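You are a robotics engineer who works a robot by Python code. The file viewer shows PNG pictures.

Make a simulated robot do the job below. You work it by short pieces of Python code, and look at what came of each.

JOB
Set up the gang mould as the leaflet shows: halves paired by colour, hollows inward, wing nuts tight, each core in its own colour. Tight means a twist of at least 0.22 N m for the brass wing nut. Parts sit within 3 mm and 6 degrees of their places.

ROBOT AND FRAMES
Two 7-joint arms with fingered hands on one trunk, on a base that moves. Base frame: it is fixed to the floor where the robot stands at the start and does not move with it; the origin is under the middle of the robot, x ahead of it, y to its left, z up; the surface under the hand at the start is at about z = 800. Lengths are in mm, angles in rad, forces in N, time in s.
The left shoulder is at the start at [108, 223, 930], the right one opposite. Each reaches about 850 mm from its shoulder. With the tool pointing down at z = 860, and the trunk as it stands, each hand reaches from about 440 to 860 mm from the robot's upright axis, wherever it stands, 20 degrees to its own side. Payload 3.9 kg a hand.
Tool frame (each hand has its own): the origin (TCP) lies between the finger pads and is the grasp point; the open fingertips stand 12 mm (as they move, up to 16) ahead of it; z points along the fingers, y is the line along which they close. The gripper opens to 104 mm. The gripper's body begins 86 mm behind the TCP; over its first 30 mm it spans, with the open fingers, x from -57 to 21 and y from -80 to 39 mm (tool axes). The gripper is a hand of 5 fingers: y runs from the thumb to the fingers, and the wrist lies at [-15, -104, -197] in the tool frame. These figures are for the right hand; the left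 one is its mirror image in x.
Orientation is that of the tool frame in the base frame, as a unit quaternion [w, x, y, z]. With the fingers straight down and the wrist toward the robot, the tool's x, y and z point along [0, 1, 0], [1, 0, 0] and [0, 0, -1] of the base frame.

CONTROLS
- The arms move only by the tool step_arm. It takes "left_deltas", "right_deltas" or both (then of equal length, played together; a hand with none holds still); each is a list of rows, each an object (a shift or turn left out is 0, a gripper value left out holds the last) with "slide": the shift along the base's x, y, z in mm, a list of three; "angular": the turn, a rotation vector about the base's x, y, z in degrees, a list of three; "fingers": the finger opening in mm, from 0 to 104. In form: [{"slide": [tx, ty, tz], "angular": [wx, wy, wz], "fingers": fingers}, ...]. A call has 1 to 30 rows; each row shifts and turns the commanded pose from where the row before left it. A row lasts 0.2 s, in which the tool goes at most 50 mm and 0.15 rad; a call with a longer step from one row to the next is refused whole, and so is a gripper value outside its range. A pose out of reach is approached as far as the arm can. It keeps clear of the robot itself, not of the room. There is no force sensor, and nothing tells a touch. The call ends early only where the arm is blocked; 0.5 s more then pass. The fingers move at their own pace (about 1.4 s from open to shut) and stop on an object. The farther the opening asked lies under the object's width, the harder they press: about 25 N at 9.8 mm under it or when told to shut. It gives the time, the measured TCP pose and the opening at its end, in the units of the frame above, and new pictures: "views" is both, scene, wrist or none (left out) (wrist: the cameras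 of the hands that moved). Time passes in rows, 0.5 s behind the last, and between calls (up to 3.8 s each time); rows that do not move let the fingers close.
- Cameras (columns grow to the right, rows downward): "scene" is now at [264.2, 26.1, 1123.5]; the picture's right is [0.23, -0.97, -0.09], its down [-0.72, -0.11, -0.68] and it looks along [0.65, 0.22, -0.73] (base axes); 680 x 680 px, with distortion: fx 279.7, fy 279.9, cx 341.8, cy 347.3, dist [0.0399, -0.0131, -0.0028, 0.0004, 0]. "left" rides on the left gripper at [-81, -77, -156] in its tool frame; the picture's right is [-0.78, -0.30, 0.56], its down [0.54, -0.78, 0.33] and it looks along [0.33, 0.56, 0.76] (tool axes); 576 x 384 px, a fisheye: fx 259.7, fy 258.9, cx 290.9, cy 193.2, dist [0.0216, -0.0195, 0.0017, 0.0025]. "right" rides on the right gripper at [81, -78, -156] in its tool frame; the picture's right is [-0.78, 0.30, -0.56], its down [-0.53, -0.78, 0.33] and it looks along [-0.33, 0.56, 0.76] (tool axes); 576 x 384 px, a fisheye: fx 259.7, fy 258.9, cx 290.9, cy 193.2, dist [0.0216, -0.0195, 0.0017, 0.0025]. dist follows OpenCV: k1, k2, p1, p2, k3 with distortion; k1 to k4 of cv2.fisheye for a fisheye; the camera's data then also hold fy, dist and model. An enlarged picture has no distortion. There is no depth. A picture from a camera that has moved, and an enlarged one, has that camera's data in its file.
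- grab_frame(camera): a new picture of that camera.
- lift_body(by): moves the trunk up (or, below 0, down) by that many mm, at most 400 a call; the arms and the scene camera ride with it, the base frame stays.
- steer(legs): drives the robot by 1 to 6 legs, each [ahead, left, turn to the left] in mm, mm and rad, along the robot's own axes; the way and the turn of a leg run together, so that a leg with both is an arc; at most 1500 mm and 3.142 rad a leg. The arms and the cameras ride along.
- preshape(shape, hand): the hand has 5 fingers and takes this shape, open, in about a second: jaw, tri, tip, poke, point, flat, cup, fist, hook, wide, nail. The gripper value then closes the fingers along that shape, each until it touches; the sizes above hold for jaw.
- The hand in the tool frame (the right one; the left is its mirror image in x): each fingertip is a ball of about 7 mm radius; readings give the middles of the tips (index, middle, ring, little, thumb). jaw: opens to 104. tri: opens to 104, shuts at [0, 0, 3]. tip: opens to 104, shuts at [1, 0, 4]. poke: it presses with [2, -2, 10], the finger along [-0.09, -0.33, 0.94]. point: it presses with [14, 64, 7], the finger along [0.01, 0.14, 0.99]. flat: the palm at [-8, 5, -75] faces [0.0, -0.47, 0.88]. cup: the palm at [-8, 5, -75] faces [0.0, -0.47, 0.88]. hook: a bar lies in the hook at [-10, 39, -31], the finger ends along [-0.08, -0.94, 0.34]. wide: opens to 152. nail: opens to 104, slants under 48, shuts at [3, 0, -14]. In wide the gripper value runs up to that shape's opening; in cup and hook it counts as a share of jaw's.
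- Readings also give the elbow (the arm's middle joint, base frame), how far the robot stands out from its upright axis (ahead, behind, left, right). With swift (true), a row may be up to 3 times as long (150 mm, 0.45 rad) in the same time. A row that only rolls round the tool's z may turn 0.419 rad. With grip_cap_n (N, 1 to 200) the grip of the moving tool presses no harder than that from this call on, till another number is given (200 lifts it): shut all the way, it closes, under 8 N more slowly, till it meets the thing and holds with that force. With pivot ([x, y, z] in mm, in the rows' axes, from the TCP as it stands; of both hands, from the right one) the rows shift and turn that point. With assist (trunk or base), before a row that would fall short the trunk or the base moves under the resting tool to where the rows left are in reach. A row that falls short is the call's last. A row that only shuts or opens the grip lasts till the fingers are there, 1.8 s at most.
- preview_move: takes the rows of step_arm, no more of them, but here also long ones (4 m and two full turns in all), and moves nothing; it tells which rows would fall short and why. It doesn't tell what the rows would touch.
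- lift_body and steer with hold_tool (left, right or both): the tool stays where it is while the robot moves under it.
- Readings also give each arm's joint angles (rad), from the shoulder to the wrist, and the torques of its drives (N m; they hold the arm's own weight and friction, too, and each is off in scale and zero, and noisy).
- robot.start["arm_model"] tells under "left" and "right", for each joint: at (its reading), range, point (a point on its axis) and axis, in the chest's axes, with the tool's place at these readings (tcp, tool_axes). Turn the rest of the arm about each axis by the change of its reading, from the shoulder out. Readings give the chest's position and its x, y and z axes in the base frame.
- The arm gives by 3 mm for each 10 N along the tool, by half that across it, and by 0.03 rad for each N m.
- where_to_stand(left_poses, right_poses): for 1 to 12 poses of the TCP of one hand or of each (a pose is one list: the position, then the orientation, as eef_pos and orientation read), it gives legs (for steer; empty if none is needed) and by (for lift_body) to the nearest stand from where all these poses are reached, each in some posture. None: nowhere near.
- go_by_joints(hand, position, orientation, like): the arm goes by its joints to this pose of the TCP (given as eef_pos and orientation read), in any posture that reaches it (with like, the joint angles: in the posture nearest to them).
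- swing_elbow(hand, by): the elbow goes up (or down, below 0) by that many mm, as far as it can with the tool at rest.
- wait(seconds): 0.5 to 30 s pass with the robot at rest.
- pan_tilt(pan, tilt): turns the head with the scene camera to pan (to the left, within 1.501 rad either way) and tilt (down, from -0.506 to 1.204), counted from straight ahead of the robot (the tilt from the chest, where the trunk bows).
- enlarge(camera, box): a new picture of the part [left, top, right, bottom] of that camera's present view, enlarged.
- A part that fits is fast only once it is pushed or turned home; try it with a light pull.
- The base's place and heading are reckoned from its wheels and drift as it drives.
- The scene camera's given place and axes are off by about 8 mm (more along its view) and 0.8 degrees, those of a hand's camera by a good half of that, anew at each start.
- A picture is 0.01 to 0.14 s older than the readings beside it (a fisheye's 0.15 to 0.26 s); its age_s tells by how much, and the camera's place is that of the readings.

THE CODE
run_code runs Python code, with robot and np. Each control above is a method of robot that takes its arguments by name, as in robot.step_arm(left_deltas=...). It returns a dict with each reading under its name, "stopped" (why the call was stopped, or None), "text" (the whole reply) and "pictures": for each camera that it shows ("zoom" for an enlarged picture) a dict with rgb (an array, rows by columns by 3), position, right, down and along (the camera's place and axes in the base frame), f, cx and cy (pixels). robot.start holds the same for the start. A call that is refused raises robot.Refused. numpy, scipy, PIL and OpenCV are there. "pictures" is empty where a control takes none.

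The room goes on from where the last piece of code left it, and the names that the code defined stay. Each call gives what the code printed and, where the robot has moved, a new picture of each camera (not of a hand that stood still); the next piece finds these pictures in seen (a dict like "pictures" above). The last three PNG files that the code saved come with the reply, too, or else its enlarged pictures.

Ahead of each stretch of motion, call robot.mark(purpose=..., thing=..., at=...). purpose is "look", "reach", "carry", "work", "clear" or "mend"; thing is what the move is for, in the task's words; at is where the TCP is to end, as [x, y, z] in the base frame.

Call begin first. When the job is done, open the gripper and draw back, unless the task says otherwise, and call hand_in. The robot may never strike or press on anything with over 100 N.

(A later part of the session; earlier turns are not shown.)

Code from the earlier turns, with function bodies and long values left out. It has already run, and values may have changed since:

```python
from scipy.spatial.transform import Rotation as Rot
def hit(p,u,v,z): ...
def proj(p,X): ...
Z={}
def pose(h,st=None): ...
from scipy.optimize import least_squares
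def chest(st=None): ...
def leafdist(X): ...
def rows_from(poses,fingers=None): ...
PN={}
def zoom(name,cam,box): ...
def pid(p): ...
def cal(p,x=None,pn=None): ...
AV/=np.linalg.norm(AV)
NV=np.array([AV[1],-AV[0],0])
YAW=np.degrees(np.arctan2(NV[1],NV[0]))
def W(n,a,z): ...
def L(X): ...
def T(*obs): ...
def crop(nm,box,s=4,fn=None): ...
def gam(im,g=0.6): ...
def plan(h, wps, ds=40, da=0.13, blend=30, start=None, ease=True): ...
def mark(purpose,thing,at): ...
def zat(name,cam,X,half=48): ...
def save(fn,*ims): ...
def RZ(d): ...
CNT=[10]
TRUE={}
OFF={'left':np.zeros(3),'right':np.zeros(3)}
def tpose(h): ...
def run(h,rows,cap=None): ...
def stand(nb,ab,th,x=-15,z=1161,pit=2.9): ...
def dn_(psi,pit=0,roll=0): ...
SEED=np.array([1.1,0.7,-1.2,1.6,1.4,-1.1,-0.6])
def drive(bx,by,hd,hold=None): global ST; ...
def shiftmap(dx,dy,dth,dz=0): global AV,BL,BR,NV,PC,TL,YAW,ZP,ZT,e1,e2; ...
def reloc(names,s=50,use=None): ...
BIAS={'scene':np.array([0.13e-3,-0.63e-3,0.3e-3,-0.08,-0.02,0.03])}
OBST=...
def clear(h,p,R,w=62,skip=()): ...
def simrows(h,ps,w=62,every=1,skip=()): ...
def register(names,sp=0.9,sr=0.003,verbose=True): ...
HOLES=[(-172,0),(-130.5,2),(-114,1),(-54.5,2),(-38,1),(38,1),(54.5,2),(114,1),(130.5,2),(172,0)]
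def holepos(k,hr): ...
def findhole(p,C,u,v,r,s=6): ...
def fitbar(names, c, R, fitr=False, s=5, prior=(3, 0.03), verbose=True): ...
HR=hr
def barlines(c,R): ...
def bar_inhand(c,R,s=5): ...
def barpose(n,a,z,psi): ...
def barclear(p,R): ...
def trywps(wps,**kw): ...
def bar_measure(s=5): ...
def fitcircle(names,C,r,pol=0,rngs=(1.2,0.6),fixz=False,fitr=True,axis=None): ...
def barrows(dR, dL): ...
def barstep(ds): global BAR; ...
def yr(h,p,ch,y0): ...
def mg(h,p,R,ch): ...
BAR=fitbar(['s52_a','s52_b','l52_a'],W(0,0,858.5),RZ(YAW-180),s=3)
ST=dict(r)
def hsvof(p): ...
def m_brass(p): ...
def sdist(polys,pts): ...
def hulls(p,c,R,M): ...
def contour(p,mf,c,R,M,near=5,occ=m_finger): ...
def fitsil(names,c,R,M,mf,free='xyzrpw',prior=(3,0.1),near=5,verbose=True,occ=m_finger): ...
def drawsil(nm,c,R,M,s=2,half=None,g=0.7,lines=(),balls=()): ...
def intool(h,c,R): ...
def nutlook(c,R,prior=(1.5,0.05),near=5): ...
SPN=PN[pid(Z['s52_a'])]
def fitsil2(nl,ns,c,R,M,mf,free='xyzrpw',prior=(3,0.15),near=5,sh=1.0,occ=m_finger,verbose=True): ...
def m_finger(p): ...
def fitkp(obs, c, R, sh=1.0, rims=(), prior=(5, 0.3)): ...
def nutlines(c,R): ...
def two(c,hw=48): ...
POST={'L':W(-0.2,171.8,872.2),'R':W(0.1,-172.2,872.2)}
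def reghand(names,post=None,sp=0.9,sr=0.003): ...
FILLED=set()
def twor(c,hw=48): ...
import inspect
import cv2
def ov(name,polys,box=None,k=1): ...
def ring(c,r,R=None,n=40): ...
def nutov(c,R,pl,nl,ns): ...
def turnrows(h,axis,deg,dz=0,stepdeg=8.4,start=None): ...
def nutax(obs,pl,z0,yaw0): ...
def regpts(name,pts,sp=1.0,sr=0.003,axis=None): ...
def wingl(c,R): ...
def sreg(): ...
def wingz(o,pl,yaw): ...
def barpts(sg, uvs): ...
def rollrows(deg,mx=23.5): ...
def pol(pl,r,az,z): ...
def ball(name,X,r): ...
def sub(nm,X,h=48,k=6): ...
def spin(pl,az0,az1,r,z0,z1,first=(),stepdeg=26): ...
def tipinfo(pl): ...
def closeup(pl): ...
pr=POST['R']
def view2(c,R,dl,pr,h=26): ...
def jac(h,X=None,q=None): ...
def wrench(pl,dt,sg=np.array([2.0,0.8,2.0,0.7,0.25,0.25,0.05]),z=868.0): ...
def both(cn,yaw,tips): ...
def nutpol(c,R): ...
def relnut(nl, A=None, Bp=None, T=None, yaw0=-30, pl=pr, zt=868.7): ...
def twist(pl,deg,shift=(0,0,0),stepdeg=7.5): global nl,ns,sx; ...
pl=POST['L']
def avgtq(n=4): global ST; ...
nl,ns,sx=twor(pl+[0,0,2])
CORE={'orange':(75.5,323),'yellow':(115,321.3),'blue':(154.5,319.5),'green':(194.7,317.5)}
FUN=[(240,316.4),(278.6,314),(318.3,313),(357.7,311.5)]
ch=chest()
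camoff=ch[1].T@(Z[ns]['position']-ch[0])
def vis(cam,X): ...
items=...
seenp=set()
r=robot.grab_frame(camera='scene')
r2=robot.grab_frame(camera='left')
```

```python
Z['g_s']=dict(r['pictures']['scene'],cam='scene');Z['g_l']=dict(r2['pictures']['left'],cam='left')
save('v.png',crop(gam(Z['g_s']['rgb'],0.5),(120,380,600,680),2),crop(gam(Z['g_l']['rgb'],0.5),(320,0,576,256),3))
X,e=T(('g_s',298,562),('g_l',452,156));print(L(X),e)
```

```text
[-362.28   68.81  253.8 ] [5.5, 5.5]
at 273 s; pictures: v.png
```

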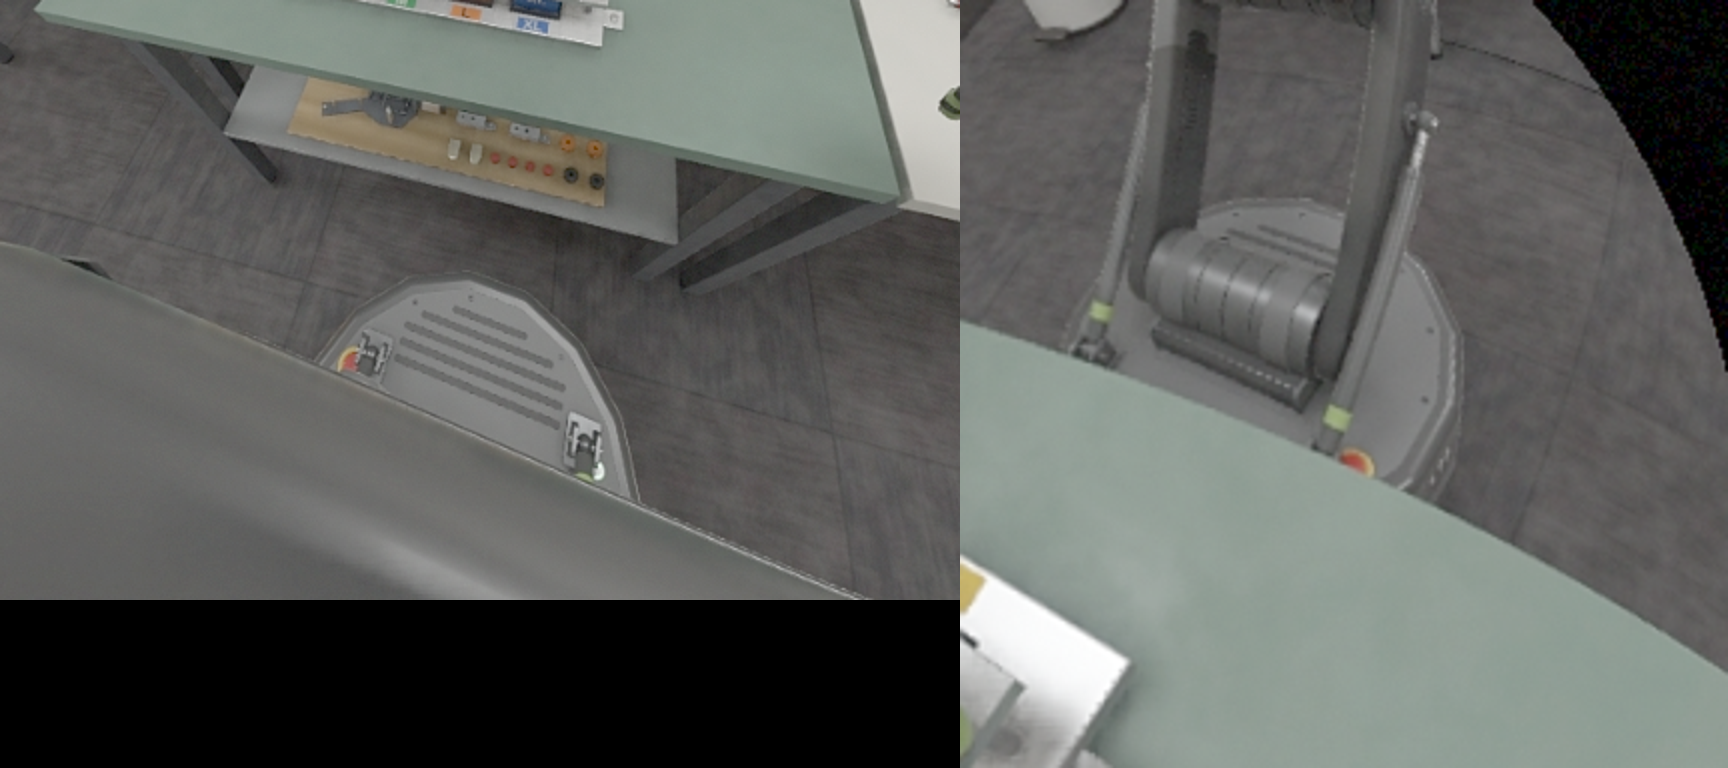

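```python
pc=cal('g_s');f=lambda x,y,z:L(hit(pc,120+x/2,380+y/2,z)).round()
bx,by,bh=ST['robot x, y, heading'];b0=L(np.array([bx,by,0]));print('base',b0,np.degrees(bh)-YAW)
for uv in [(320,360),(360,305),(410,278),(465,271),(530,288),(585,340),(620,410),(640,500)]:
    P=f(*uv,220);print(P,np.hypot(*(P-b0)[:2]).round(),np.degrees(np.arctan2(P[1]-b0[1],P[0]-b0[0])).round())
print('leg feet',f(272,183,0),f(640,281,0),f(688,293,0))
for z in (150,200,250,300):print('shelf',z,f(226,133,z),f(676,242,z))
print('table corners',f(35,20,800),f(897,196,800))
```

```text
base [-453.32 -113.52    0.  ] -4.473746279306207
[-367.  128.  220.] 256.0 70.0
[-282.   89.  220.] 265.0 50.0
[-226.   17.  220.] 262.0 30.0
[-194.  -75.  220.] 262.0 8.0
[-193. -189.  220.] 271.0 -16.0
[-243. -285.  220.] 271.0 -39.0
[-318. -342.  220.] 266.0 -59.0
[-409. -372.  220.] 262.0 -80.0
leg feet [-91. 400.   0.] [ -96. -422.    0.] [ -95. -515.    0.]
shelf 150 [-47. 486. 150.] [ -45. -452.  150.]
shelf 200 [-60. 462. 200.] [ -58. -438.  200.]
shelf 250 [-73. 437. 250.] [ -71. -423.  250.]
shelf 300 [-86. 413. 300.] [ -84. -409.  300.]
table corners [-142.  447.  800.] [-130. -457.  800.]
at 273 s; pictures: none, as the robot has not moved
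```

```python
G=(-385,195,-23.5)
TRUE.pop('left',None);OFF['left']=np.array([-0.3,0.8,0.3])
p,Rt=tpose('left')
b0w=np.array([bx,by,0]);b1w=W(G[0],G[1],0);dth=YAW+G[2]-np.degrees(bh);print(dth)
tgt=W(60,325,930);Rtg=dn_(-75)
pre=b0w+RZ(-dth).apply(tgt-b1w);Rpre=RZ(-dth)*Rtg;print(L(pre),-75-dth)
r0,ps0=turnrows('left',pl,24,0,8);r0[1]['fingers']=26.0
p1,R1=ps0[-1]
ps=plan('left',[(p1+[0,0,28],dn_(-85)),(pre,Rpre)],start=(p1,R1),blend=14,ds=35)
simrows('left',ps,w=26)
# the hand during the drive
for t in np.linspace(0,1,7):
    Q=RZ(dth*t);bb=b0w+(b1w-b0w)*t;X=bb+Q.apply(pre-b0w)
    o=clear('left',X,Q*Rpre,104);print(L(X).round(),{k:round(v) for k,v in sorted(o.items(),key=lambda t:t[1])[:3]})
```

```text
-19.026253720693795
[-75.01 154.45 930.  ] -55.973746279306205
[  0. 173. 875.] q [ 1.72  1.17 -1.96  1.57  2.29 -1.09 -1.44] m 0.57 {'bar': 5, 'postL': 7, 'moulds': 17}
[  0. 173. 885.] q [ 1.75  1.19 -1.97  1.6   2.27 -1.07 -1.37] m 0.59 {'postL': 10, 'bar': 15, 'moulds': 26}
[ -3. 172. 902.] q [ 1.8   1.24 -1.97  1.68  2.23 -1.03 -1.22] m 0.59 {'postL': 24, 'bar': 32, 'moulds': 42}
[-18. 168. 909.] q [ 1.85  1.32 -1.99  1.8   2.14 -0.96 -1.05] m 0.57 {'postL': 33, 'bar': 39, 'moulds': 48}
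[-35. 164. 915.] q [ 1.89  1.39 -2.01  1.92  2.04 -0.9  -0.86] m 0.55 {'postL': 45, 'bar': 46, 'moulds': 55}
[-52. 160. 922.] q [ 1.93  1.46 -2.02  2.03  1.91 -0.87 -0.65] m 0.48 {'bar': 56, 'postL': 58, 'moulds': 64}
[-68. 156. 928.] q [ 1.96  1.53 -2.02  2.14  1.78 -0.86 -0.44] m 0.37 {'bar': 68, 'postL': 73, 'moulds': 76}
[-75. 154. 930.] q [ 1.96  1.56 -2.02  2.19  1.72 -0.86 -0.35] m 0.33 {'bar': 73, 'postL': 79, 'moulds': 81}
[-75. 154. 930.] {'bar': 63, 'moulds': 72, 'postL': 83}
[-49. 185. 930.] {'postL': 58, 'bar': 60, 'moulds': 68}
[-25. 214. 930.] {'postL': 47, 'bar': 60, 'moulds': 71}
[ -2. 243. 930.] {'postL': 51, 'bar': 60, 'moulds': 83}
[ 20. 271. 930.] {'bar': 69, 'postL': 69, 'cores': 89}
[ 41. 298. 930.] {'cores': 77, 'rack': 83, 'bar': 88}
[ 60. 325. 930.] {'cores': 72, 'rack': 79, 'leaf': 85}
at 273 s; pictures: none, as the robot has not moved
```

```python
r0,ps0=turnrows('left',pl,30,0,8);r0[1]['fingers']=26.0
p1,R1=ps0[-1]
ps=plan('left',[(p1+[0,0,28],dn_(-80)),(pre,Rpre)],start=(p1,R1),blend=14,ds=35)
mark('clear','wing nut',pre)
run('left',r0+rows_from(ps));print(ST['left_joint torques'])
nl,ns,sx=twor(pl+[0,0,2])
zat('s94R','scene',pr,20);zat('s94L','scene',pl,20)
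save('v.png',gam(Z['s94L']['rgb'],0.7),gam(Z['s94R']['rgb'],0.7))
```

```text
left t 276.0 L [-73.89 153.84 928.8 ] read-cmd [ 0.72  0.03 -0.9 ] [-0.2  -0.16 -0.31] w 28.8 [0.2, 20.4, 3.9] [0.1, -21.0, 3.0] q [ 1.88  1.55 -1.95  2.18  1.72 -0.85 -0.35] chest [-24.1, -102.1, 1159.9] 
[7.39, -3.82, 8.6, 0.86, 0.24, 0.51, -0.04]
  reghand pts 9 holes 14 [ 0.96  0.24 -0.26  0.74  0.18 -3.19] med 0.08
  reg scene pts 53 edges 120 corr [ 0.19 -0.71  0.54 -0.17 -0.08  0.1 ] med 0.1
at 276 s; pictures: scene, left, n94.png, v.png
```

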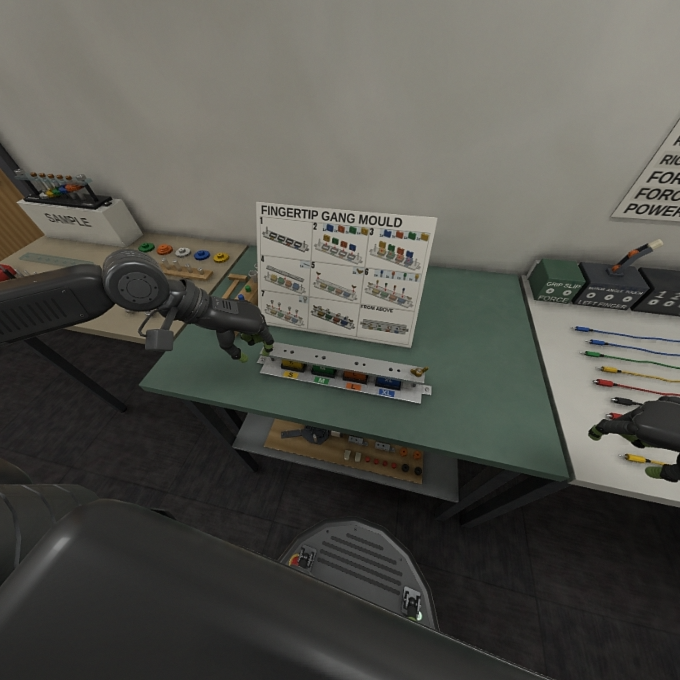

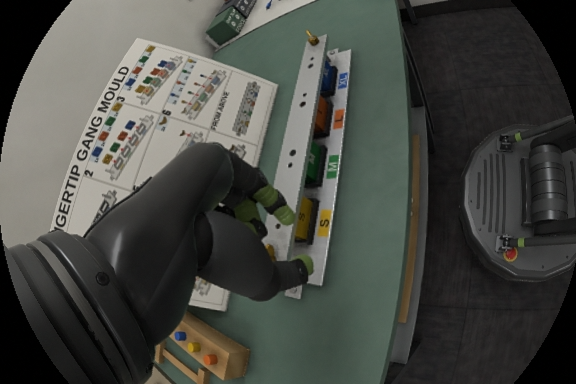

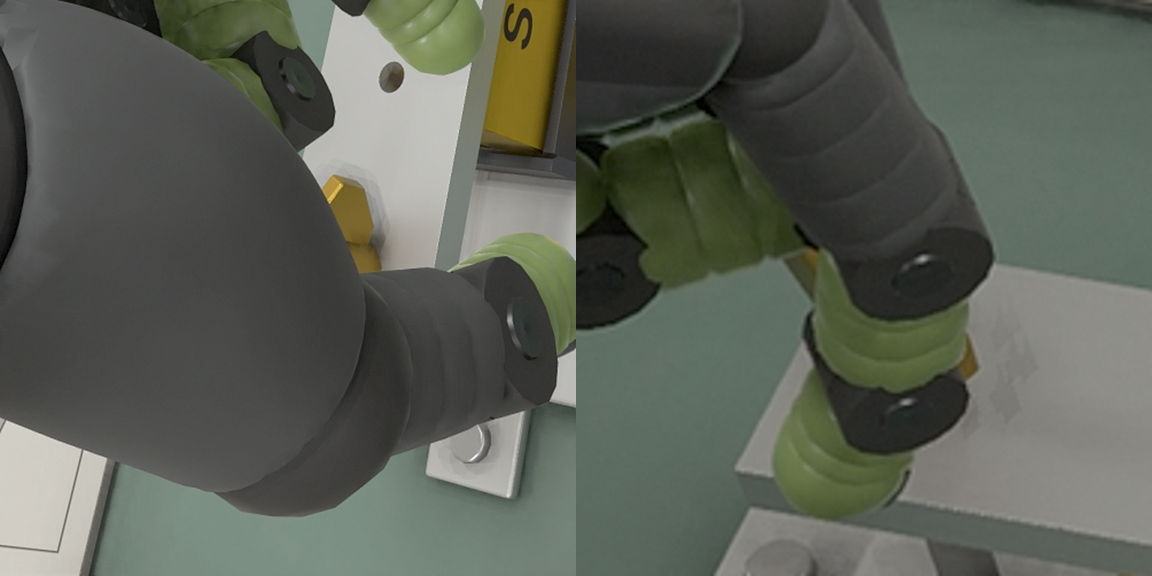

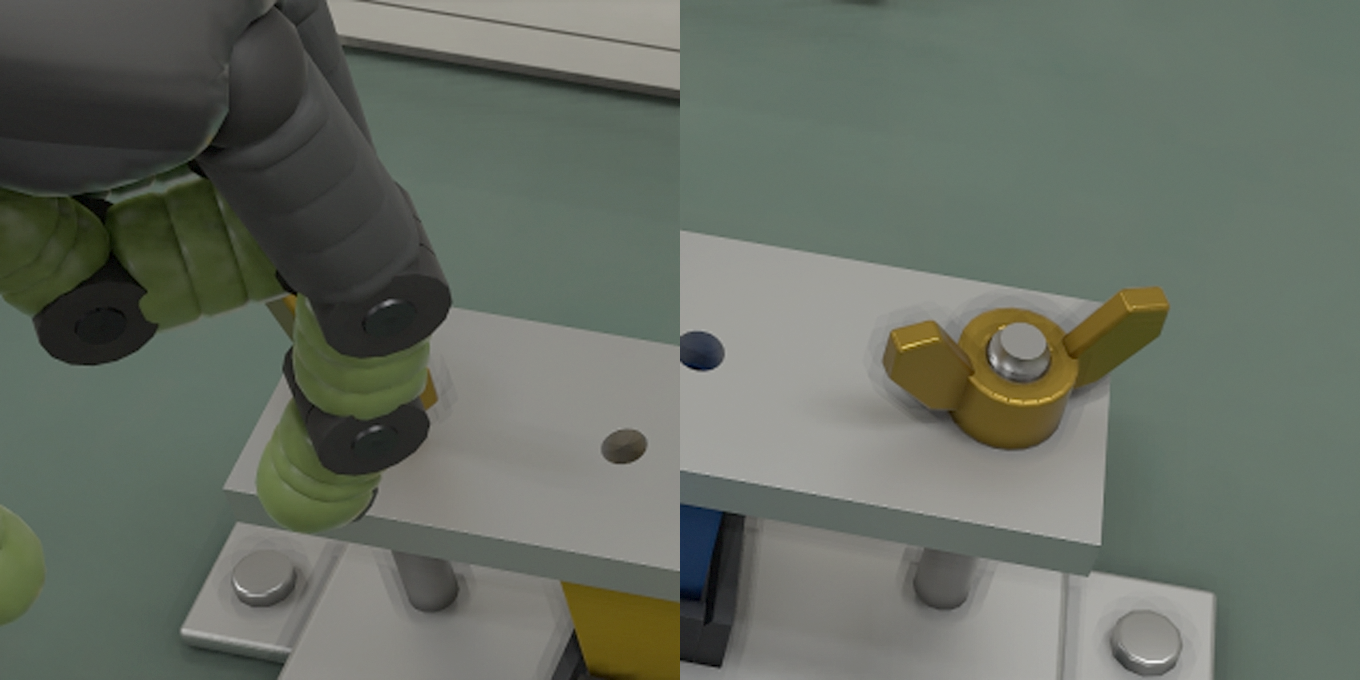

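```python
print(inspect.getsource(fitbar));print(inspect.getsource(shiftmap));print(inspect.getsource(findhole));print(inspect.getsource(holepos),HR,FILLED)
zat('s94a','scene',W(0,85,858),45);zat('s94b','scene',W(0,-85,858),45)
def holes(names):
    c,R=BAR;out={}
    for k,(y,t_) in enumerate(HOLES):
        if t_==0 or k in FILLED:continue
        C=c+R.apply([0,holepos(k,HR),0]);got=[]
        for n in names:
            u=proj(cal(n),C)[0]
            if not(20<u[0]<Z[n]['rgb'].shape[1]-20 and 20<u[1]<Z[n]['rgb'].shape[0]-20):continue
            f_=findhole(cal(n),C,R.apply([1,0,0]),R.apply([0,1,0]),HR[t_],4)
            if f_ and f_[1]>0.7:
                try:
                    C2,r_,m_,n_=fitcircle([n],f_[0],HR[t_],pol=1,fixz=True);got.append((n,L(C2).round(2).tolist(),round(r_,2)))
                except Exception as e: pass
        print(k,L(C).round(2),got)
holes(['s94a','s94b'])
```

```text
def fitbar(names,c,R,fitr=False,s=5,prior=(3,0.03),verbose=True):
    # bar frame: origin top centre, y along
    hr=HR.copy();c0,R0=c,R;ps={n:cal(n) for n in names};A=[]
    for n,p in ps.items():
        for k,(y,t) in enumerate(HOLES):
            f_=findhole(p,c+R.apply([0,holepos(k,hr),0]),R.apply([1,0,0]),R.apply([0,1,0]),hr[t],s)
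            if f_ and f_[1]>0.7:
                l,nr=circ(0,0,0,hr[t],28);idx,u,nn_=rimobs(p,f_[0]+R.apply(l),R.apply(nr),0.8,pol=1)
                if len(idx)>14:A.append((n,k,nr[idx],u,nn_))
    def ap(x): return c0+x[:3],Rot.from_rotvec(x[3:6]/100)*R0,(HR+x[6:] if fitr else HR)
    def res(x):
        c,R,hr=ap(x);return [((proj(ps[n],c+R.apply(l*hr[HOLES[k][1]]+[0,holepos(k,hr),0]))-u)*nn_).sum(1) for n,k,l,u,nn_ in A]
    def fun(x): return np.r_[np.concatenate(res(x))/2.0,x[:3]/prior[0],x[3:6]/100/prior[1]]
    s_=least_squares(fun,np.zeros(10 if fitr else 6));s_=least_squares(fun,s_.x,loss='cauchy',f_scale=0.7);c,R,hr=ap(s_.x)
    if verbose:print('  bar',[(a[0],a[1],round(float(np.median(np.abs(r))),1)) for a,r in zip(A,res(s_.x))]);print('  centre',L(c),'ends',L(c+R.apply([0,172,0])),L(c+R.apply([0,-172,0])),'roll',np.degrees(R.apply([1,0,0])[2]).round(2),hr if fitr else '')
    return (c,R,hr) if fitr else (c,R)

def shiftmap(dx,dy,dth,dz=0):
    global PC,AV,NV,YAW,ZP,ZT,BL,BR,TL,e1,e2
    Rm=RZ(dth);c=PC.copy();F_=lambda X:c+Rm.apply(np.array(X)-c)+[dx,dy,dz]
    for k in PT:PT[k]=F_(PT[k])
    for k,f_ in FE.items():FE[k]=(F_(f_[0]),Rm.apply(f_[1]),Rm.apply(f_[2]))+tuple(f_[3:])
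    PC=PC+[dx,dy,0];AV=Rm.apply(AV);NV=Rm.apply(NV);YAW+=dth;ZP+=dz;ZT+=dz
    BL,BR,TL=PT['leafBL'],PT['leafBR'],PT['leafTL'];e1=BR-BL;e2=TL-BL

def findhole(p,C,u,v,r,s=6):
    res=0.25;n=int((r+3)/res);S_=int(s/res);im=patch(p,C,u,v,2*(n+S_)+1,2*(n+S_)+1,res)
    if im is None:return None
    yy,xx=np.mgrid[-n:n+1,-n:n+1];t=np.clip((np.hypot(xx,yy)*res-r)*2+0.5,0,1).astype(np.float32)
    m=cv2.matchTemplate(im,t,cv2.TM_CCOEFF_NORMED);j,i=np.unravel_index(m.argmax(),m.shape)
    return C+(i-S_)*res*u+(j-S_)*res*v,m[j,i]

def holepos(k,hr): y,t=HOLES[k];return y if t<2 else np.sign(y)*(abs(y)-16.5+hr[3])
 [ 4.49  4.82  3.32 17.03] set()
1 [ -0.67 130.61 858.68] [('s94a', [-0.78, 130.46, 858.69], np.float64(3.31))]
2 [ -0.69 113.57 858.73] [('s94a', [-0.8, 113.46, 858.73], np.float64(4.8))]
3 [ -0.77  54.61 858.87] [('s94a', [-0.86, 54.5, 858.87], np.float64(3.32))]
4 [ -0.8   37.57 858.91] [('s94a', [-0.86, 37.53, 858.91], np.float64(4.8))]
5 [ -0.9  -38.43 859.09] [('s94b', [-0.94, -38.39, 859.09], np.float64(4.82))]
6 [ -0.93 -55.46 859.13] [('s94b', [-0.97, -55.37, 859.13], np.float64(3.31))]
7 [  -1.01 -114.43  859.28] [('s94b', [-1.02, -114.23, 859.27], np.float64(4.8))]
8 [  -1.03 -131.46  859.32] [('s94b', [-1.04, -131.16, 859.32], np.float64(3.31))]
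at 276 s; pictures: 1288_zoom.png, 1290_zoom.png
```

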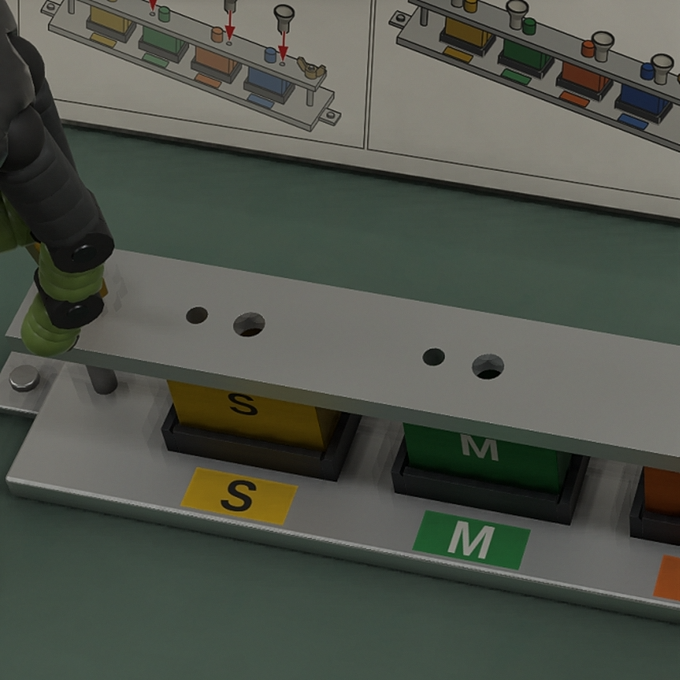

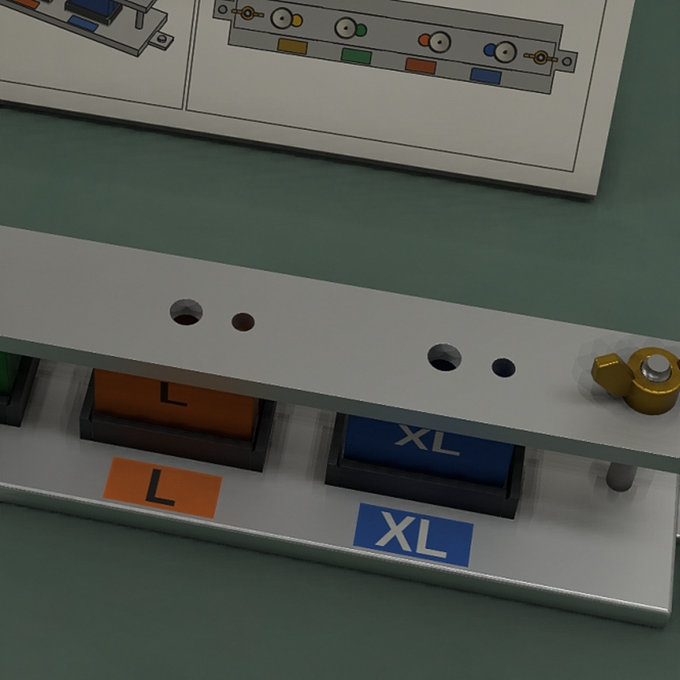

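```python
BARL=(L(BAR[0]),RZ(-YAW)*BAR[1]);POSTL={k:L(v) for k,v in POST.items()}
mark('reach','core',W(75.5,323,856))
r=robot.preshape(shape='tri',hand='left');ST=dict(r);print(ST['left_fingertips'],ST['left_width'])
g=W(G[0],G[1],0);drive(g[0],g[1],YAW+G[2])
```

```text
[[-8.2, 56.8, 4.0], [9.2, 53.5, 5.4], [24.5, -7.3, -56.6], [36.9, -8.9, -61.4], [-1.2, -58.4, 2.1]] 96.7
leg [-8.271198400066199, 317.2462849816171, -0.33207077174592836]
time_s: 279.6
left_eef_pos: [565.3, 263.3, 930.9]
left_orientation: [0.001, 0.998, 0.062, 0.003]
left_width: 97.1
left_shape: tri
left_fingertips: [[-9.3, 55.3, 3.7], [8.8, 59.1, 3.5], [24.5, -7.3, -56.6], [36.9, -8.9, -61.4], [0.4, -58.0, 2.0]]
left_joint angles: [1.885, 1.546, -1.95, 2.185, 1.719, -0.852, -0.353]
left_joint torques: [6.67, -2.47, 8.36, 0.59, 0.21, 0.58, -0.01]
left_elbow: [433.4, 639.9, 1159.8]
right_eef_pos: [244.7, -270.6, 922.9]
right_orientation: [0.075, 0.508, 0.857, -0.042]
right_width: 58.6
right_shape: tip
right_fingertips: [[-0.5, 35.7, 4.1], [-9.2, -4.3, -47.1], [-24.2, -7.1, -56.2], [-37.0, -8.4, -62.2], [-0.1, -36.7, 3.1]]
right_joint angles: [1.424, 1.63, -1.518, 2.187, 1.717, -0.808, -0.639]
right_joint torques: [5.77, 2.08, 6.46, 1.38, 0.11, 0.9, -0.03]
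right_elbow: [-154.4, -289.7, 1162.6]
trunk travel left (down, up): [-275.0, 117.0]
robot x, y, heading: [105.8, 197.3, -0.545]
stands out: [421.0, 382.0, 615.0, 619.0]
chest position: [91.9, 202.7, 1159.8]
chest axes: [[0.8558, -0.5149, -0.0501], [0.5156, 0.8568, 0.0016], [0.0421, -0.0272, 0.9987]]
head pan, tilt: [0.3, 0.848]
at 280 s; pictures: scene, right, left
```

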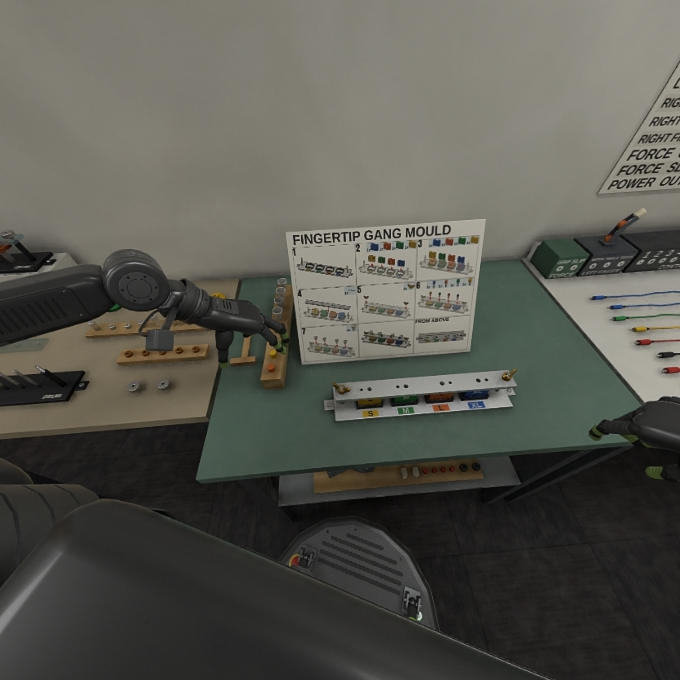

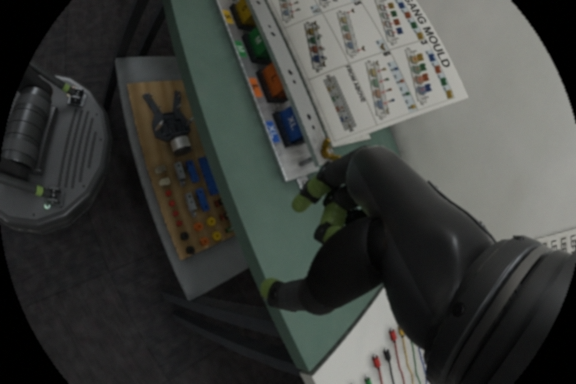

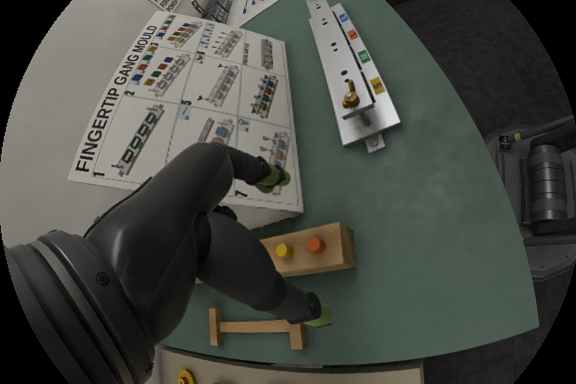

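```python
zat('s95a','scene',W(0,70,830),50);zat('s95b','scene',W(0,-80,830),50);zat('s95c','scene',W(170,150,900),60);zat('s95d','scene',W(170,-50,900),60)
print(BIAS,SPN)
reloc(['s95a','s95b','s95c','s95d'],use=['scene'])
BAR=(W(*BARL[0]),RZ(YAW)*BARL[1]);POST={k:W(*v) for k,v in POSTL.items()};pl,pr=POST['L'],POST['R'];B=np.c_[NV,AV,[0,0,1]]
register(['s95a','s95b','s95c','s95d']);SPN=PN[pid(Z['s95a'])].copy()
holes(['s95a','s95b'])
print(L(pose('left')[0]),L(pose('right')[0]),L(np.r_[ST['robot x, y, heading'][:2],0]),np.degrees(ST['robot x, y, heading'][2])-YAW)
zat('s95r','scene',W(135,320,858),28);zat('s95f','scene',W(300,314,870),25)
save('v.png',gam(Z['s95r']['rgb'],0.7),gam(Z['s95f']['rgb'],0.7))
```

```text
{'scene': array([ 0.  , -0.  ,  0.  , -0.08, -0.02,  0.03])} [ 0.   -0.    0.   -0.17 -0.06  0.14]
['scene'] 28 [ 1.19  0.12 -0.13] rms mm 0.08
['scene'] 28 [ 1.19  0.12 -0.13] rms mm 0.08
['scene'] 36 [-0.01  0.01 -0.  ] rms mm 0.08
['scene'] 36 [-0.01  0.01 -0.  ] rms mm 0.08
  reg scene pts 2 edges 45 corr [ 0.17 -0.62  0.67 -0.1  -0.02  0.01] med 0.17
  reg scene pts 32 edges 44 corr [ 0.08 -0.55  0.38 -0.18 -0.03 -0.17] med 0.15
1 [ -0.67 130.61 858.68] [('s95a', [-0.63, 130.8, 858.68], np.float64(3.32))]
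2 [ -0.69 113.57 858.73] [('s95a', [-0.62, 113.82, 858.73], np.float64(4.83))]
3 [ -0.77  54.61 858.87] [('s95a', [-0.67, 54.94, 858.87], np.float64(3.32))]
4 [ -0.8   37.57 858.91] [('s95a', [-0.69, 37.96, 858.91], np.float64(4.81))]
5 [ -0.9  -38.43 859.09] [('s95b', [-0.79, -37.8, 859.09], np.float64(4.82))]
6 [ -0.93 -55.46 859.13] [('s95b', [-0.81, -54.75, 859.13], np.float64(3.32))]
7 [  -1.01 -114.43  859.28] [('s95b', [-0.83, -113.6, 859.27], np.float64(4.82))]
8 [  -1.03 -131.46  859.32] [('s95b', [-0.84, -130.53, 859.31], np.float64(3.32))]
[ 55.55 337.3  930.9 ] [-180.89 -238.83  922.9 ] [-388.75  202.78    0.  ] -22.5544889545681
at 290 s; pictures: v.png
```

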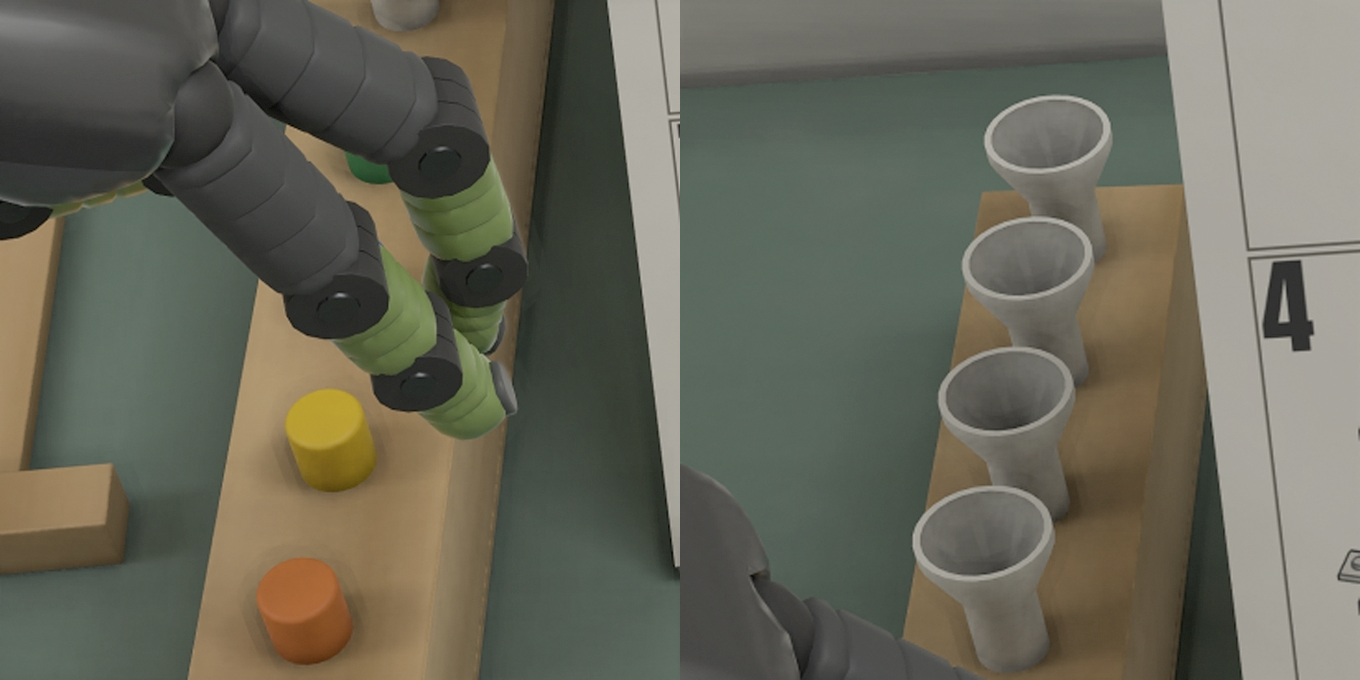

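```python
BAR=(W(-0.45,-0.25,858.4),RZ(YAW+180))
BAR=fitbar(['s95a','s95b'],*BAR,prior=(0.3,0.0005))
holes(['s95a','s95b'])
def hreg(boxes=([336,20,556,240],[200,0,420,200],[60,0,280,200])):
    t=CNT[0];names=[]
    for i,b in enumerate(boxes):zoom(f'l{t}_x{i}','left',b);names.append(f'l{t}_x{i}')
    reghand(names)
CNT[0]=95;hreg()
zat('l95r','left',W(95,322,855),40)
for nm,(n_,a_) in list(CORE.items())[:2]:
    for names in (['s95r'],['l95r'],['s95r','l95r']):
        try:
            C,r_,m_,k_=fitcircle(names,W(n_,a_,858.5),6.6,pol=0,rngs=(1.5,0.8,0.5),fixz=len(names)==1);print(nm,names,L(C),round(r_,2),m_,k_)
        except Exception as e:print(e)
polys=[]
for nm,(n_,a_) in CORE.items():polys+=[(ring(W(n_,a_,858.5),6.75),(0,255,255)),(ring(W(n_,a_,842.5),6.75),(255,0,255))]
fp=[]
for n_,a_ in FUN:fp+=[(ring(W(n_,a_,875),13),(0,255,255)),(ring(W(n_,a_,841),7),(255,0,255))]
save('v.png',ov('s95r',polys),ov('l95r',polys),ov('s95f',fp))
```

```text
bar [('s95a', 1, 0.1), ('s95a', 2, 0.1), ('s95a', 3, 0.1), ('s95a', 4, 0.1), ('s95b', 5, 0.1), ('s95b', 6, 0.1), ('s95b', 7, 0.1), ('s95b', 8, 0.2)]
  centre [ -0.27  -0.23 858.2 ] ends [  -0.22 -172.23  858.21] [ -0.31 171.77 858.2 ] roll 0.0 
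1 [ -0.3 130.8 858.2] [('s95a', [-0.34, 130.75, 858.2], np.float64(3.33))]
2 [ -0.3  113.77 858.2 ] [('s95a', [-0.31, 113.74, 858.2], np.float64(4.83))]
3 [ -0.28  54.8  858.2 ] [('s95a', [-0.28, 54.76, 858.2], np.float64(3.33))]
4 [ -0.28  37.77 858.2 ] [('s95a', [-0.28, 37.75, 858.2], np.float64(4.82))]
5 [ -0.26 -38.23 858.2 ] [('s95b', [-0.26, -38.19, 858.2], np.float64(4.83))]
6 [ -0.25 -55.26 858.2 ] [('s95b', [-0.26, -55.2, 858.2], np.float64(3.33))]
7 [  -0.24 -114.23  858.2 ] [('s95b', [-0.2, -114.24, 858.2], np.float64(4.83))]
8 [  -0.23 -131.26  858.2 ] [('s95b', [-0.18, -131.22, 858.2], np.float64(3.32))]
  reghand pts 30 holes 16 [ 1.81 -0.78  0.56  0.58  0.59 -0.49] med 0.07
orange ['s95r'] [ 76.37 324.28 858.5 ] 7.3 0.19 [32]
orange ['l95r'] [ 77.06 325.25 858.5 ] 7.3 0.32 [32]
orange ['s95r', 'l95r'] [ 77.93 324.74 856.65] 7.38 0.59 [32, 32]
yellow ['s95r'] [116.23 322.41 858.5 ] 7.29 0.28 [32]
yellow ['l95r'] [116.82 323.37 858.5 ] 7.25 0.22 [32]
yellow ['s95r', 'l95r'] [117.97 322.84 856.7 ] 7.32 0.55 [32, 32]
at 296 s; pictures: v.png
```

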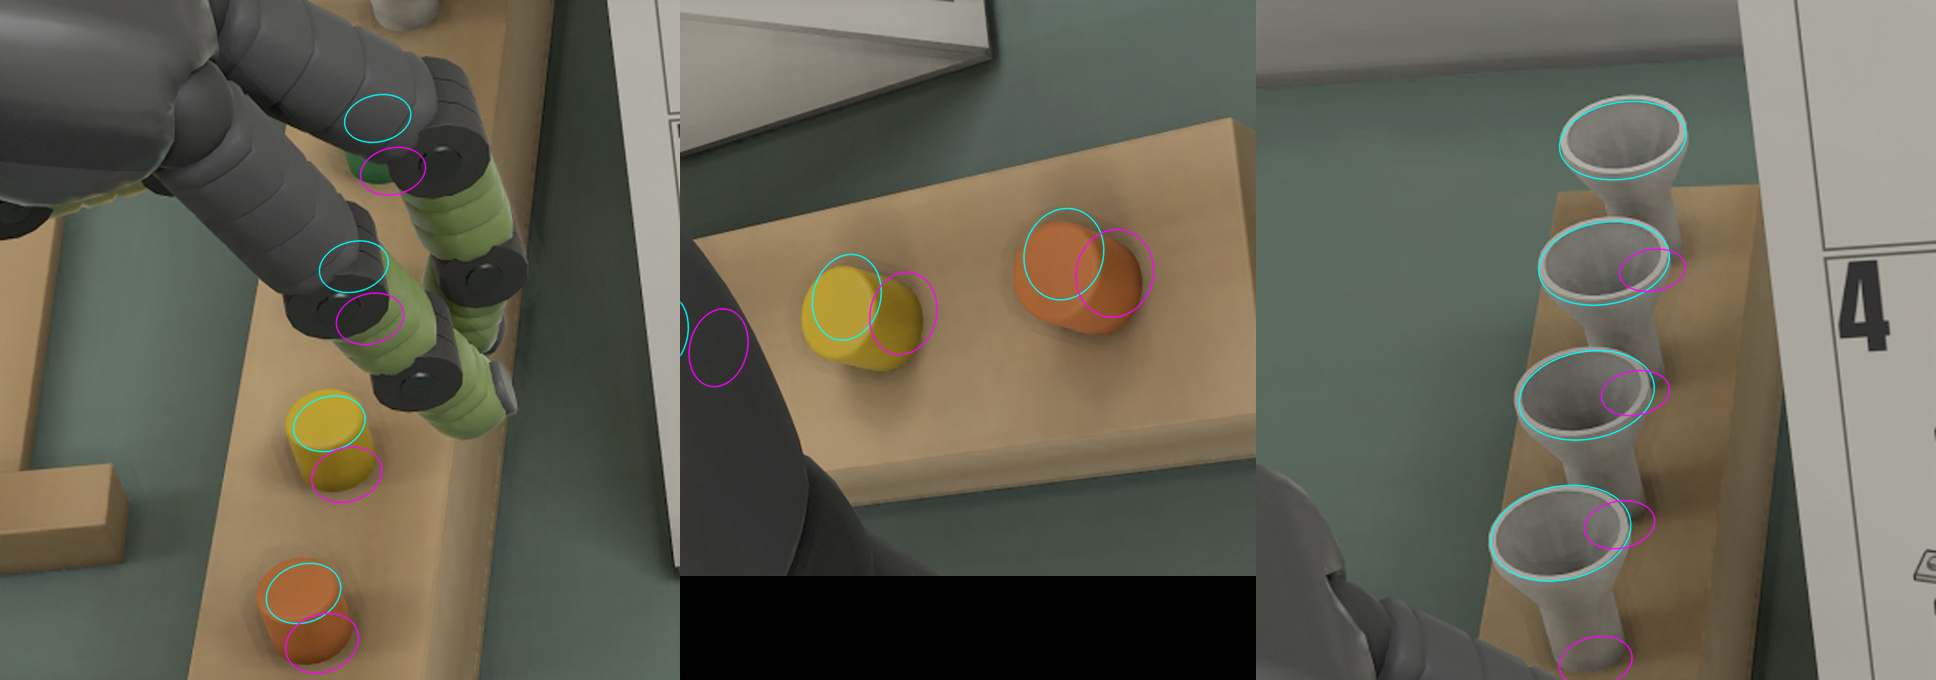

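```python
from scipy.spatial import ConvexHull
from scipy.ndimage import map_coordinates,gaussian_filter
_LAB={}
def labim(n):
    k=(n,id(Z[n]['rgb']))
    if k not in _LAB:
        x=cv2.cvtColor((gam(Z[n]['rgb'],0.7)/255.).astype(np.float32),cv2.COLOR_RGB2Lab);_LAB[k]=np.stack([gaussian_filter(x[...,i],1.0) for i in range(3)],-1)
    return _LAB[k]
TH=np.linspace(0,2*np.pi,48,endpoint=False)
def cring(r,z):return np.c_[r*np.cos(TH),r*np.sin(TH),np.full(48,z)]
def samples(p,c,R,parts,rims=(),step=6):
    # parts: lists of (r,z); -> local points, image normals, part index
    H=[]
    for pr_ in parts:
        l=np.vstack([cring(r,z) for r,z in pr_]);u=proj(p,c+R.apply(l));h=ConvexHull(u);H.append((l[h.vertices],u[h.vertices],h.equations))
    Ls,Ns,Is=[],[],[]
    for i,(l,u,eq) in enumerate(H):
        l2=np.vstack([l,l[:1]]);u2=np.vstack([u,u[:1]]);seg=np.diff(u2,axis=0);ln=np.linalg.norm(seg,axis=1);s=np.r_[0,np.cumsum(ln)]
        t=np.arange(0,s[-1],step);k=np.searchsorted(s,t,side='right')-1;f=((t-s[k])/ln[k])[:,None]
        ll=l2[k]*(1-f)+l2[k+1]*f;uu=u2[k]*(1-f)+u2[k+1]*f;nn=np.c_[seg[k,1],-seg[k,0]]/ln[k][:,None]
        ok=np.ones(len(t),bool)
        for j,(_,_,e2_) in enumerate(H):
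            if j!=i: ok&=(uu@e2_[:,:2].T+e2_[:,2]).max(1)>3
        Ls.append(ll[ok]);Ns.append(nn[ok]);Is.append(np.full(ok.sum(),i))
    for r,z in rims:
        l=cring(r,z)[::2];u=proj(p,c+R.apply(l));tg=np.roll(u,-1,0)-np.roll(u,1,0);nn=np.c_[tg[:,1],-tg[:,0]];nn/=np.linalg.norm(nn,axis=1)[:,None]
        Ls.append(l);Ns.append(nn);Is.append(np.full(len(l),-1))
    return np.vstack(Ls),np.vstack(Ns),np.concatenate(Is)
def edgeobs(n,u,nn,rg,thr=0.8):
    im=labim(n);t=np.arange(-rg-1,rg+1.01,0.5);P=u[:,None]+nn[:,None]*t[None,:,None];tg=np.c_[-nn[:,1],nn[:,0]]
    V=np.stack([np.mean([map_coordinates(im[...,k],[(P+tg[:,None]*o)[...,1],(P+tg[:,None]*o)[...,0]],order=1,mode='nearest') for o in (-1.5,0,1.5)],0) for k in range(3)],-1)
    g=np.linalg.norm(V[:,2:]-V[:,:-2],axis=-1);tt=t[1:-1];gs=np.sqrt(g)*np.exp(-0.5*(tt/(rg*0.9))**2)
    pk=np.zeros_like(g,bool);pk[:,1:-1]=(g[:,1:-1]>=g[:,:-2])&(g[:,1:-1]>=g[:,2:]);j=(gs*pk).argmax(1).clip(1,len(tt)-2);i=np.arange(len(u))
    a,b,c_=g[i,j-1],g[i,j],g[i,j+1];d=np.clip(0.5*(a-c_)/(a-2*b+c_-1e-9),-1,1)*0.5
    h,w=im.shape[:2];ok=(b>thr)&pk[i,j]&(u[:,0]>5)&(u[:,0]<w-5)&(u[:,1]>5)&(u[:,1]<h-5)
    return u+nn*(tt[j]+d)[:,None],ok
def occl(p,X,caps):
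    # points hidden by (or next to) capsules (a,b,r)
    o=p['position'];bad=np.zeros(len(X),bool);D=X-o;dist=np.linalg.norm(D,axis=1);D=D/dist[:,None]
    for a,b,r in caps:
        for t in np.linspace(0,1,6):
            C=a+(b-a)*t-o;s=D@C;bad|=(np.linalg.norm(C-D*s[:,None],axis=1)<r)&(s<dist+r*0.6)
    return bad
def fitrev(names,c,R,model,dims=(),free='xyzrp',prior=(3,0.15),rngs=(2.0,1.0,0.5),caps=(),sh=0.3,dprior=2.0,show_=True,fn='v.png'):
    # model(dims)->(parts,rims); hand pictures get a small free shift
    c0,R0,d0=np.array(c,float),R,np.array(dims,float);idx=['xyzrp'.index(k) for k in free];x=np.zeros(len(idx)+len(d0)+3);ps={n:cal(n) for n in names}
    def ap(x):
        v=np.zeros(5);v[idx]=x[:len(idx)];return c0+v[:3],Rot.from_rotvec([v[3]/15,v[4]/15,0])*R0,d0+x[len(idx):-3],x[-3:]
    for rg in rngs:
        cc_,RR,dd,dl=ap(x);A=[]
        for n,p in ps.items():
            e=dl if Z[n]['cam']!='scene' else 0;l,nn,ii=samples(p,cc_+e,RR,*model(dd));X=cc_+e+RR.apply(l);k=p['f']/np.linalg.norm(cc_-p['position'])
            v,ok=edgeobs(n,proj(p,X),nn,max(2.0,rg*k));ok&=~occl(p,X,caps)
            # derivative of the samples by the dims, through their normal offset
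            Jd=np.zeros((len(l),len(dd)))
            for j in range(len(dd)):
                d2=dd.copy();d2[j]+=0.2;l2,n2,i2=samples(p,cc_+e,RR,*model(d2),step=1.0);u1=proj(p,X);u2=proj(p,cc_+e+RR.apply(l2))
                m=np.linalg.norm(u1[:,None]-u2[None],axis=2)+1e3*(ii[:,None]!=i2[None]);b=m.argmin(1);Jd[:,j]=((u2[b]-u1)*nn).sum(1)/0.2
            A.append((n,l[ok],nn[ok],v[ok],k,Jd[ok],dd))
        def res(x):
            cc_,RR,dd,dl=ap(x);return [(((proj(ps[n],cc_+(dl if Z[n]['cam']!='scene' else 0)+RR.apply(l))-v)*nn).sum(1)+Jd@(dd-d1))/k for n,l,nn,v,k,Jd,d1 in A if len(l)]
        def fun(x):
            cc_,RR,dd,dl=ap(x);r=np.concatenate(res(x))/(0.25*max(rg,0.5));r=np.sign(r)*np.sqrt(np.log1p(r*r))*0.6
            return np.r_[r,(cc_-c0)/prior[0],(RR*R0.inv()).as_rotvec()/prior[1],(dd-d0)/dprior,dl/sh]
        x=least_squares(fun,x,max_nfev=40).x
    cc_,RR,dd,dl=ap(x);ax=RR.apply([0,0,1])
    print('  rev L',L(cc_).round(2),'tilt n,a',np.degrees([ax@NV,ax@AV]).round(1),'dims',dd.round(2),'dl',dl.round(2),'inl',[(int((np.abs(r)<0.25).sum()),len(r)) for r in res(x)])
    if show_:
        ims=[]
        for n,l,nn,v,k,Jd,d1 in A:
            e=dl if Z[n]['cam']!='scene' else 0;ll=samples(ps[n],cc_+e,RR,*model(dd),step=4)[0];u=proj(ps[n],cc_+e+RR.apply(ll));m=(u.min(0)+u.max(0))/2;h=int(max(np.ptp(u,axis=0).max()/2+40,96));s=560/(2*h)
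            M=np.array([[s,0,-(m[0]-h)*s],[0,s,-(m[1]-h)*s]]);im=cv2.warpAffine(gam(Z[n]['rgb'],0.7),M,(560,560),flags=cv2.INTER_CUBIC)
            for q in u@M[:,:2].T+M[:,2]:cv2.circle(im,tuple(np.round(q*16).astype(int)),14,(255,0,255),-1,cv2.LINE_AA,4)
            for q in v@M[:,:2].T+M[:,2]:cv2.circle(im,tuple(np.round(q*16).astype(int)),10,(0,255,255),-1,cv2.LINE_AA,4)
            ims.append(im)
        save(fn,*ims)
    return cc_,RR,dd,dl
def HEADM(d): r,h=d;return [[(r-0.5,0),(r,-0.5),(r,-h+0.3),(r-0.3,-h)]],[]
I3=Rot.identity()
o=fitrev(['s95r','l95r'],W(77.9,324.7,856.6),I3,HEADM,(7.5,12),free='xyz',fn='v.png')
o=fitrev(['s95r','l95r'],W(118,322.8,856.6),I3,HEADM,(7.5,12),free='xyz',fn='w.png')
```

```text
rev L [ 77.71 324.79 856.97] tilt n,a [0. 0.] dims [ 7.45 14.01] dl [ 0.21 -0.08  0.17] inl [(54, 54), (64, 64)]
  rev L [117.72 322.96 857.08] tilt n,a [0. 0.] dims [ 7.43 14.06] dl [ 0.21 -0.06  0.19] inl [(52, 52), (61, 61)]
at 296 s; pictures: v.png, w.png
```

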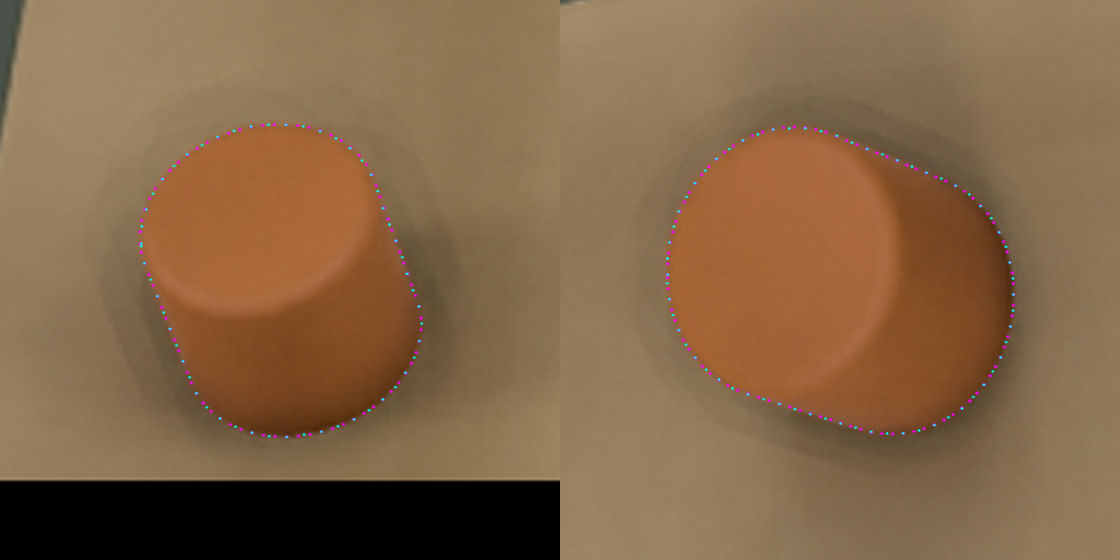

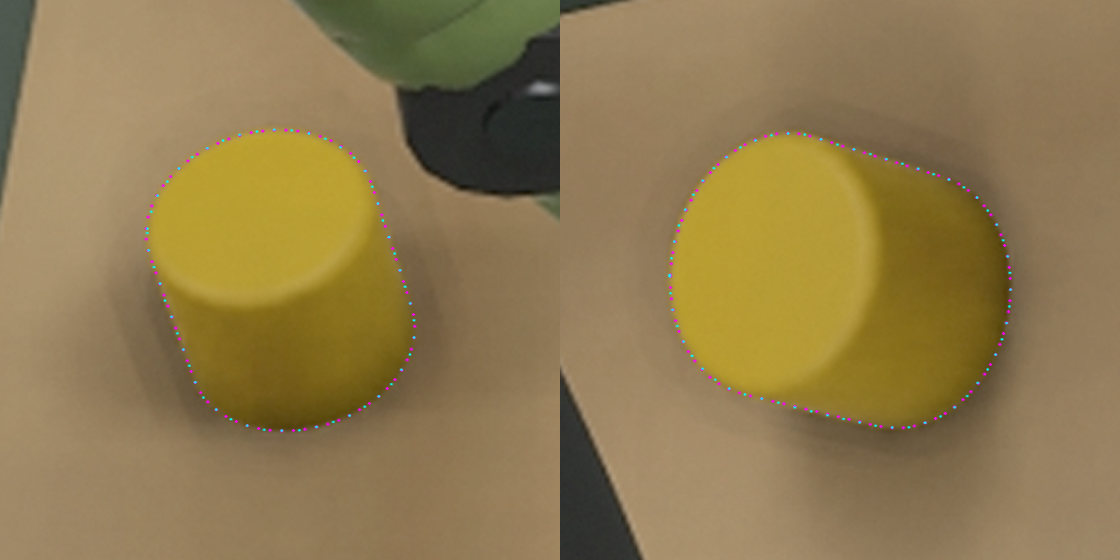

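```python
c0_=np.array([77.71,324.79]);dv=np.array([39.96,-1.83])
CORE={k:tuple(c0_+dv*i) for i,k in enumerate(['orange','yellow','blue','green'])};FUN=[tuple(c0_+dv*i) for i in range(4,8)]
def FUNM(d):
    r,h1,r2,h2=d;return [[(r,0),(r,-0.6),(r2,-h1)],[(r2,-h1),(r2,-h2)]],[(r,0)]
for i in (0,3):
    o=fitrev(['s95f'],W(*FUN[i],875),I3,FUNM,(13,15,7,32),free='yz',rngs=(2,1.5,1,0.5),fn='vw'[i>0]+'.png')
```

```text
rev L [237.72 316.34 875.46] tilt n,a [0. 0.] dims [13.16 13.72  6.96 29.52] dl [0. 0. 0.] inl [(72, 90)]
  rev L [357.45 311.85 876.44] tilt n,a [0. 0.] dims [12.27 15.64  7.76 30.62] dl [0. 0. 0.] inl [(54, 79)]
at 296 s; pictures: v.png, w.png
```

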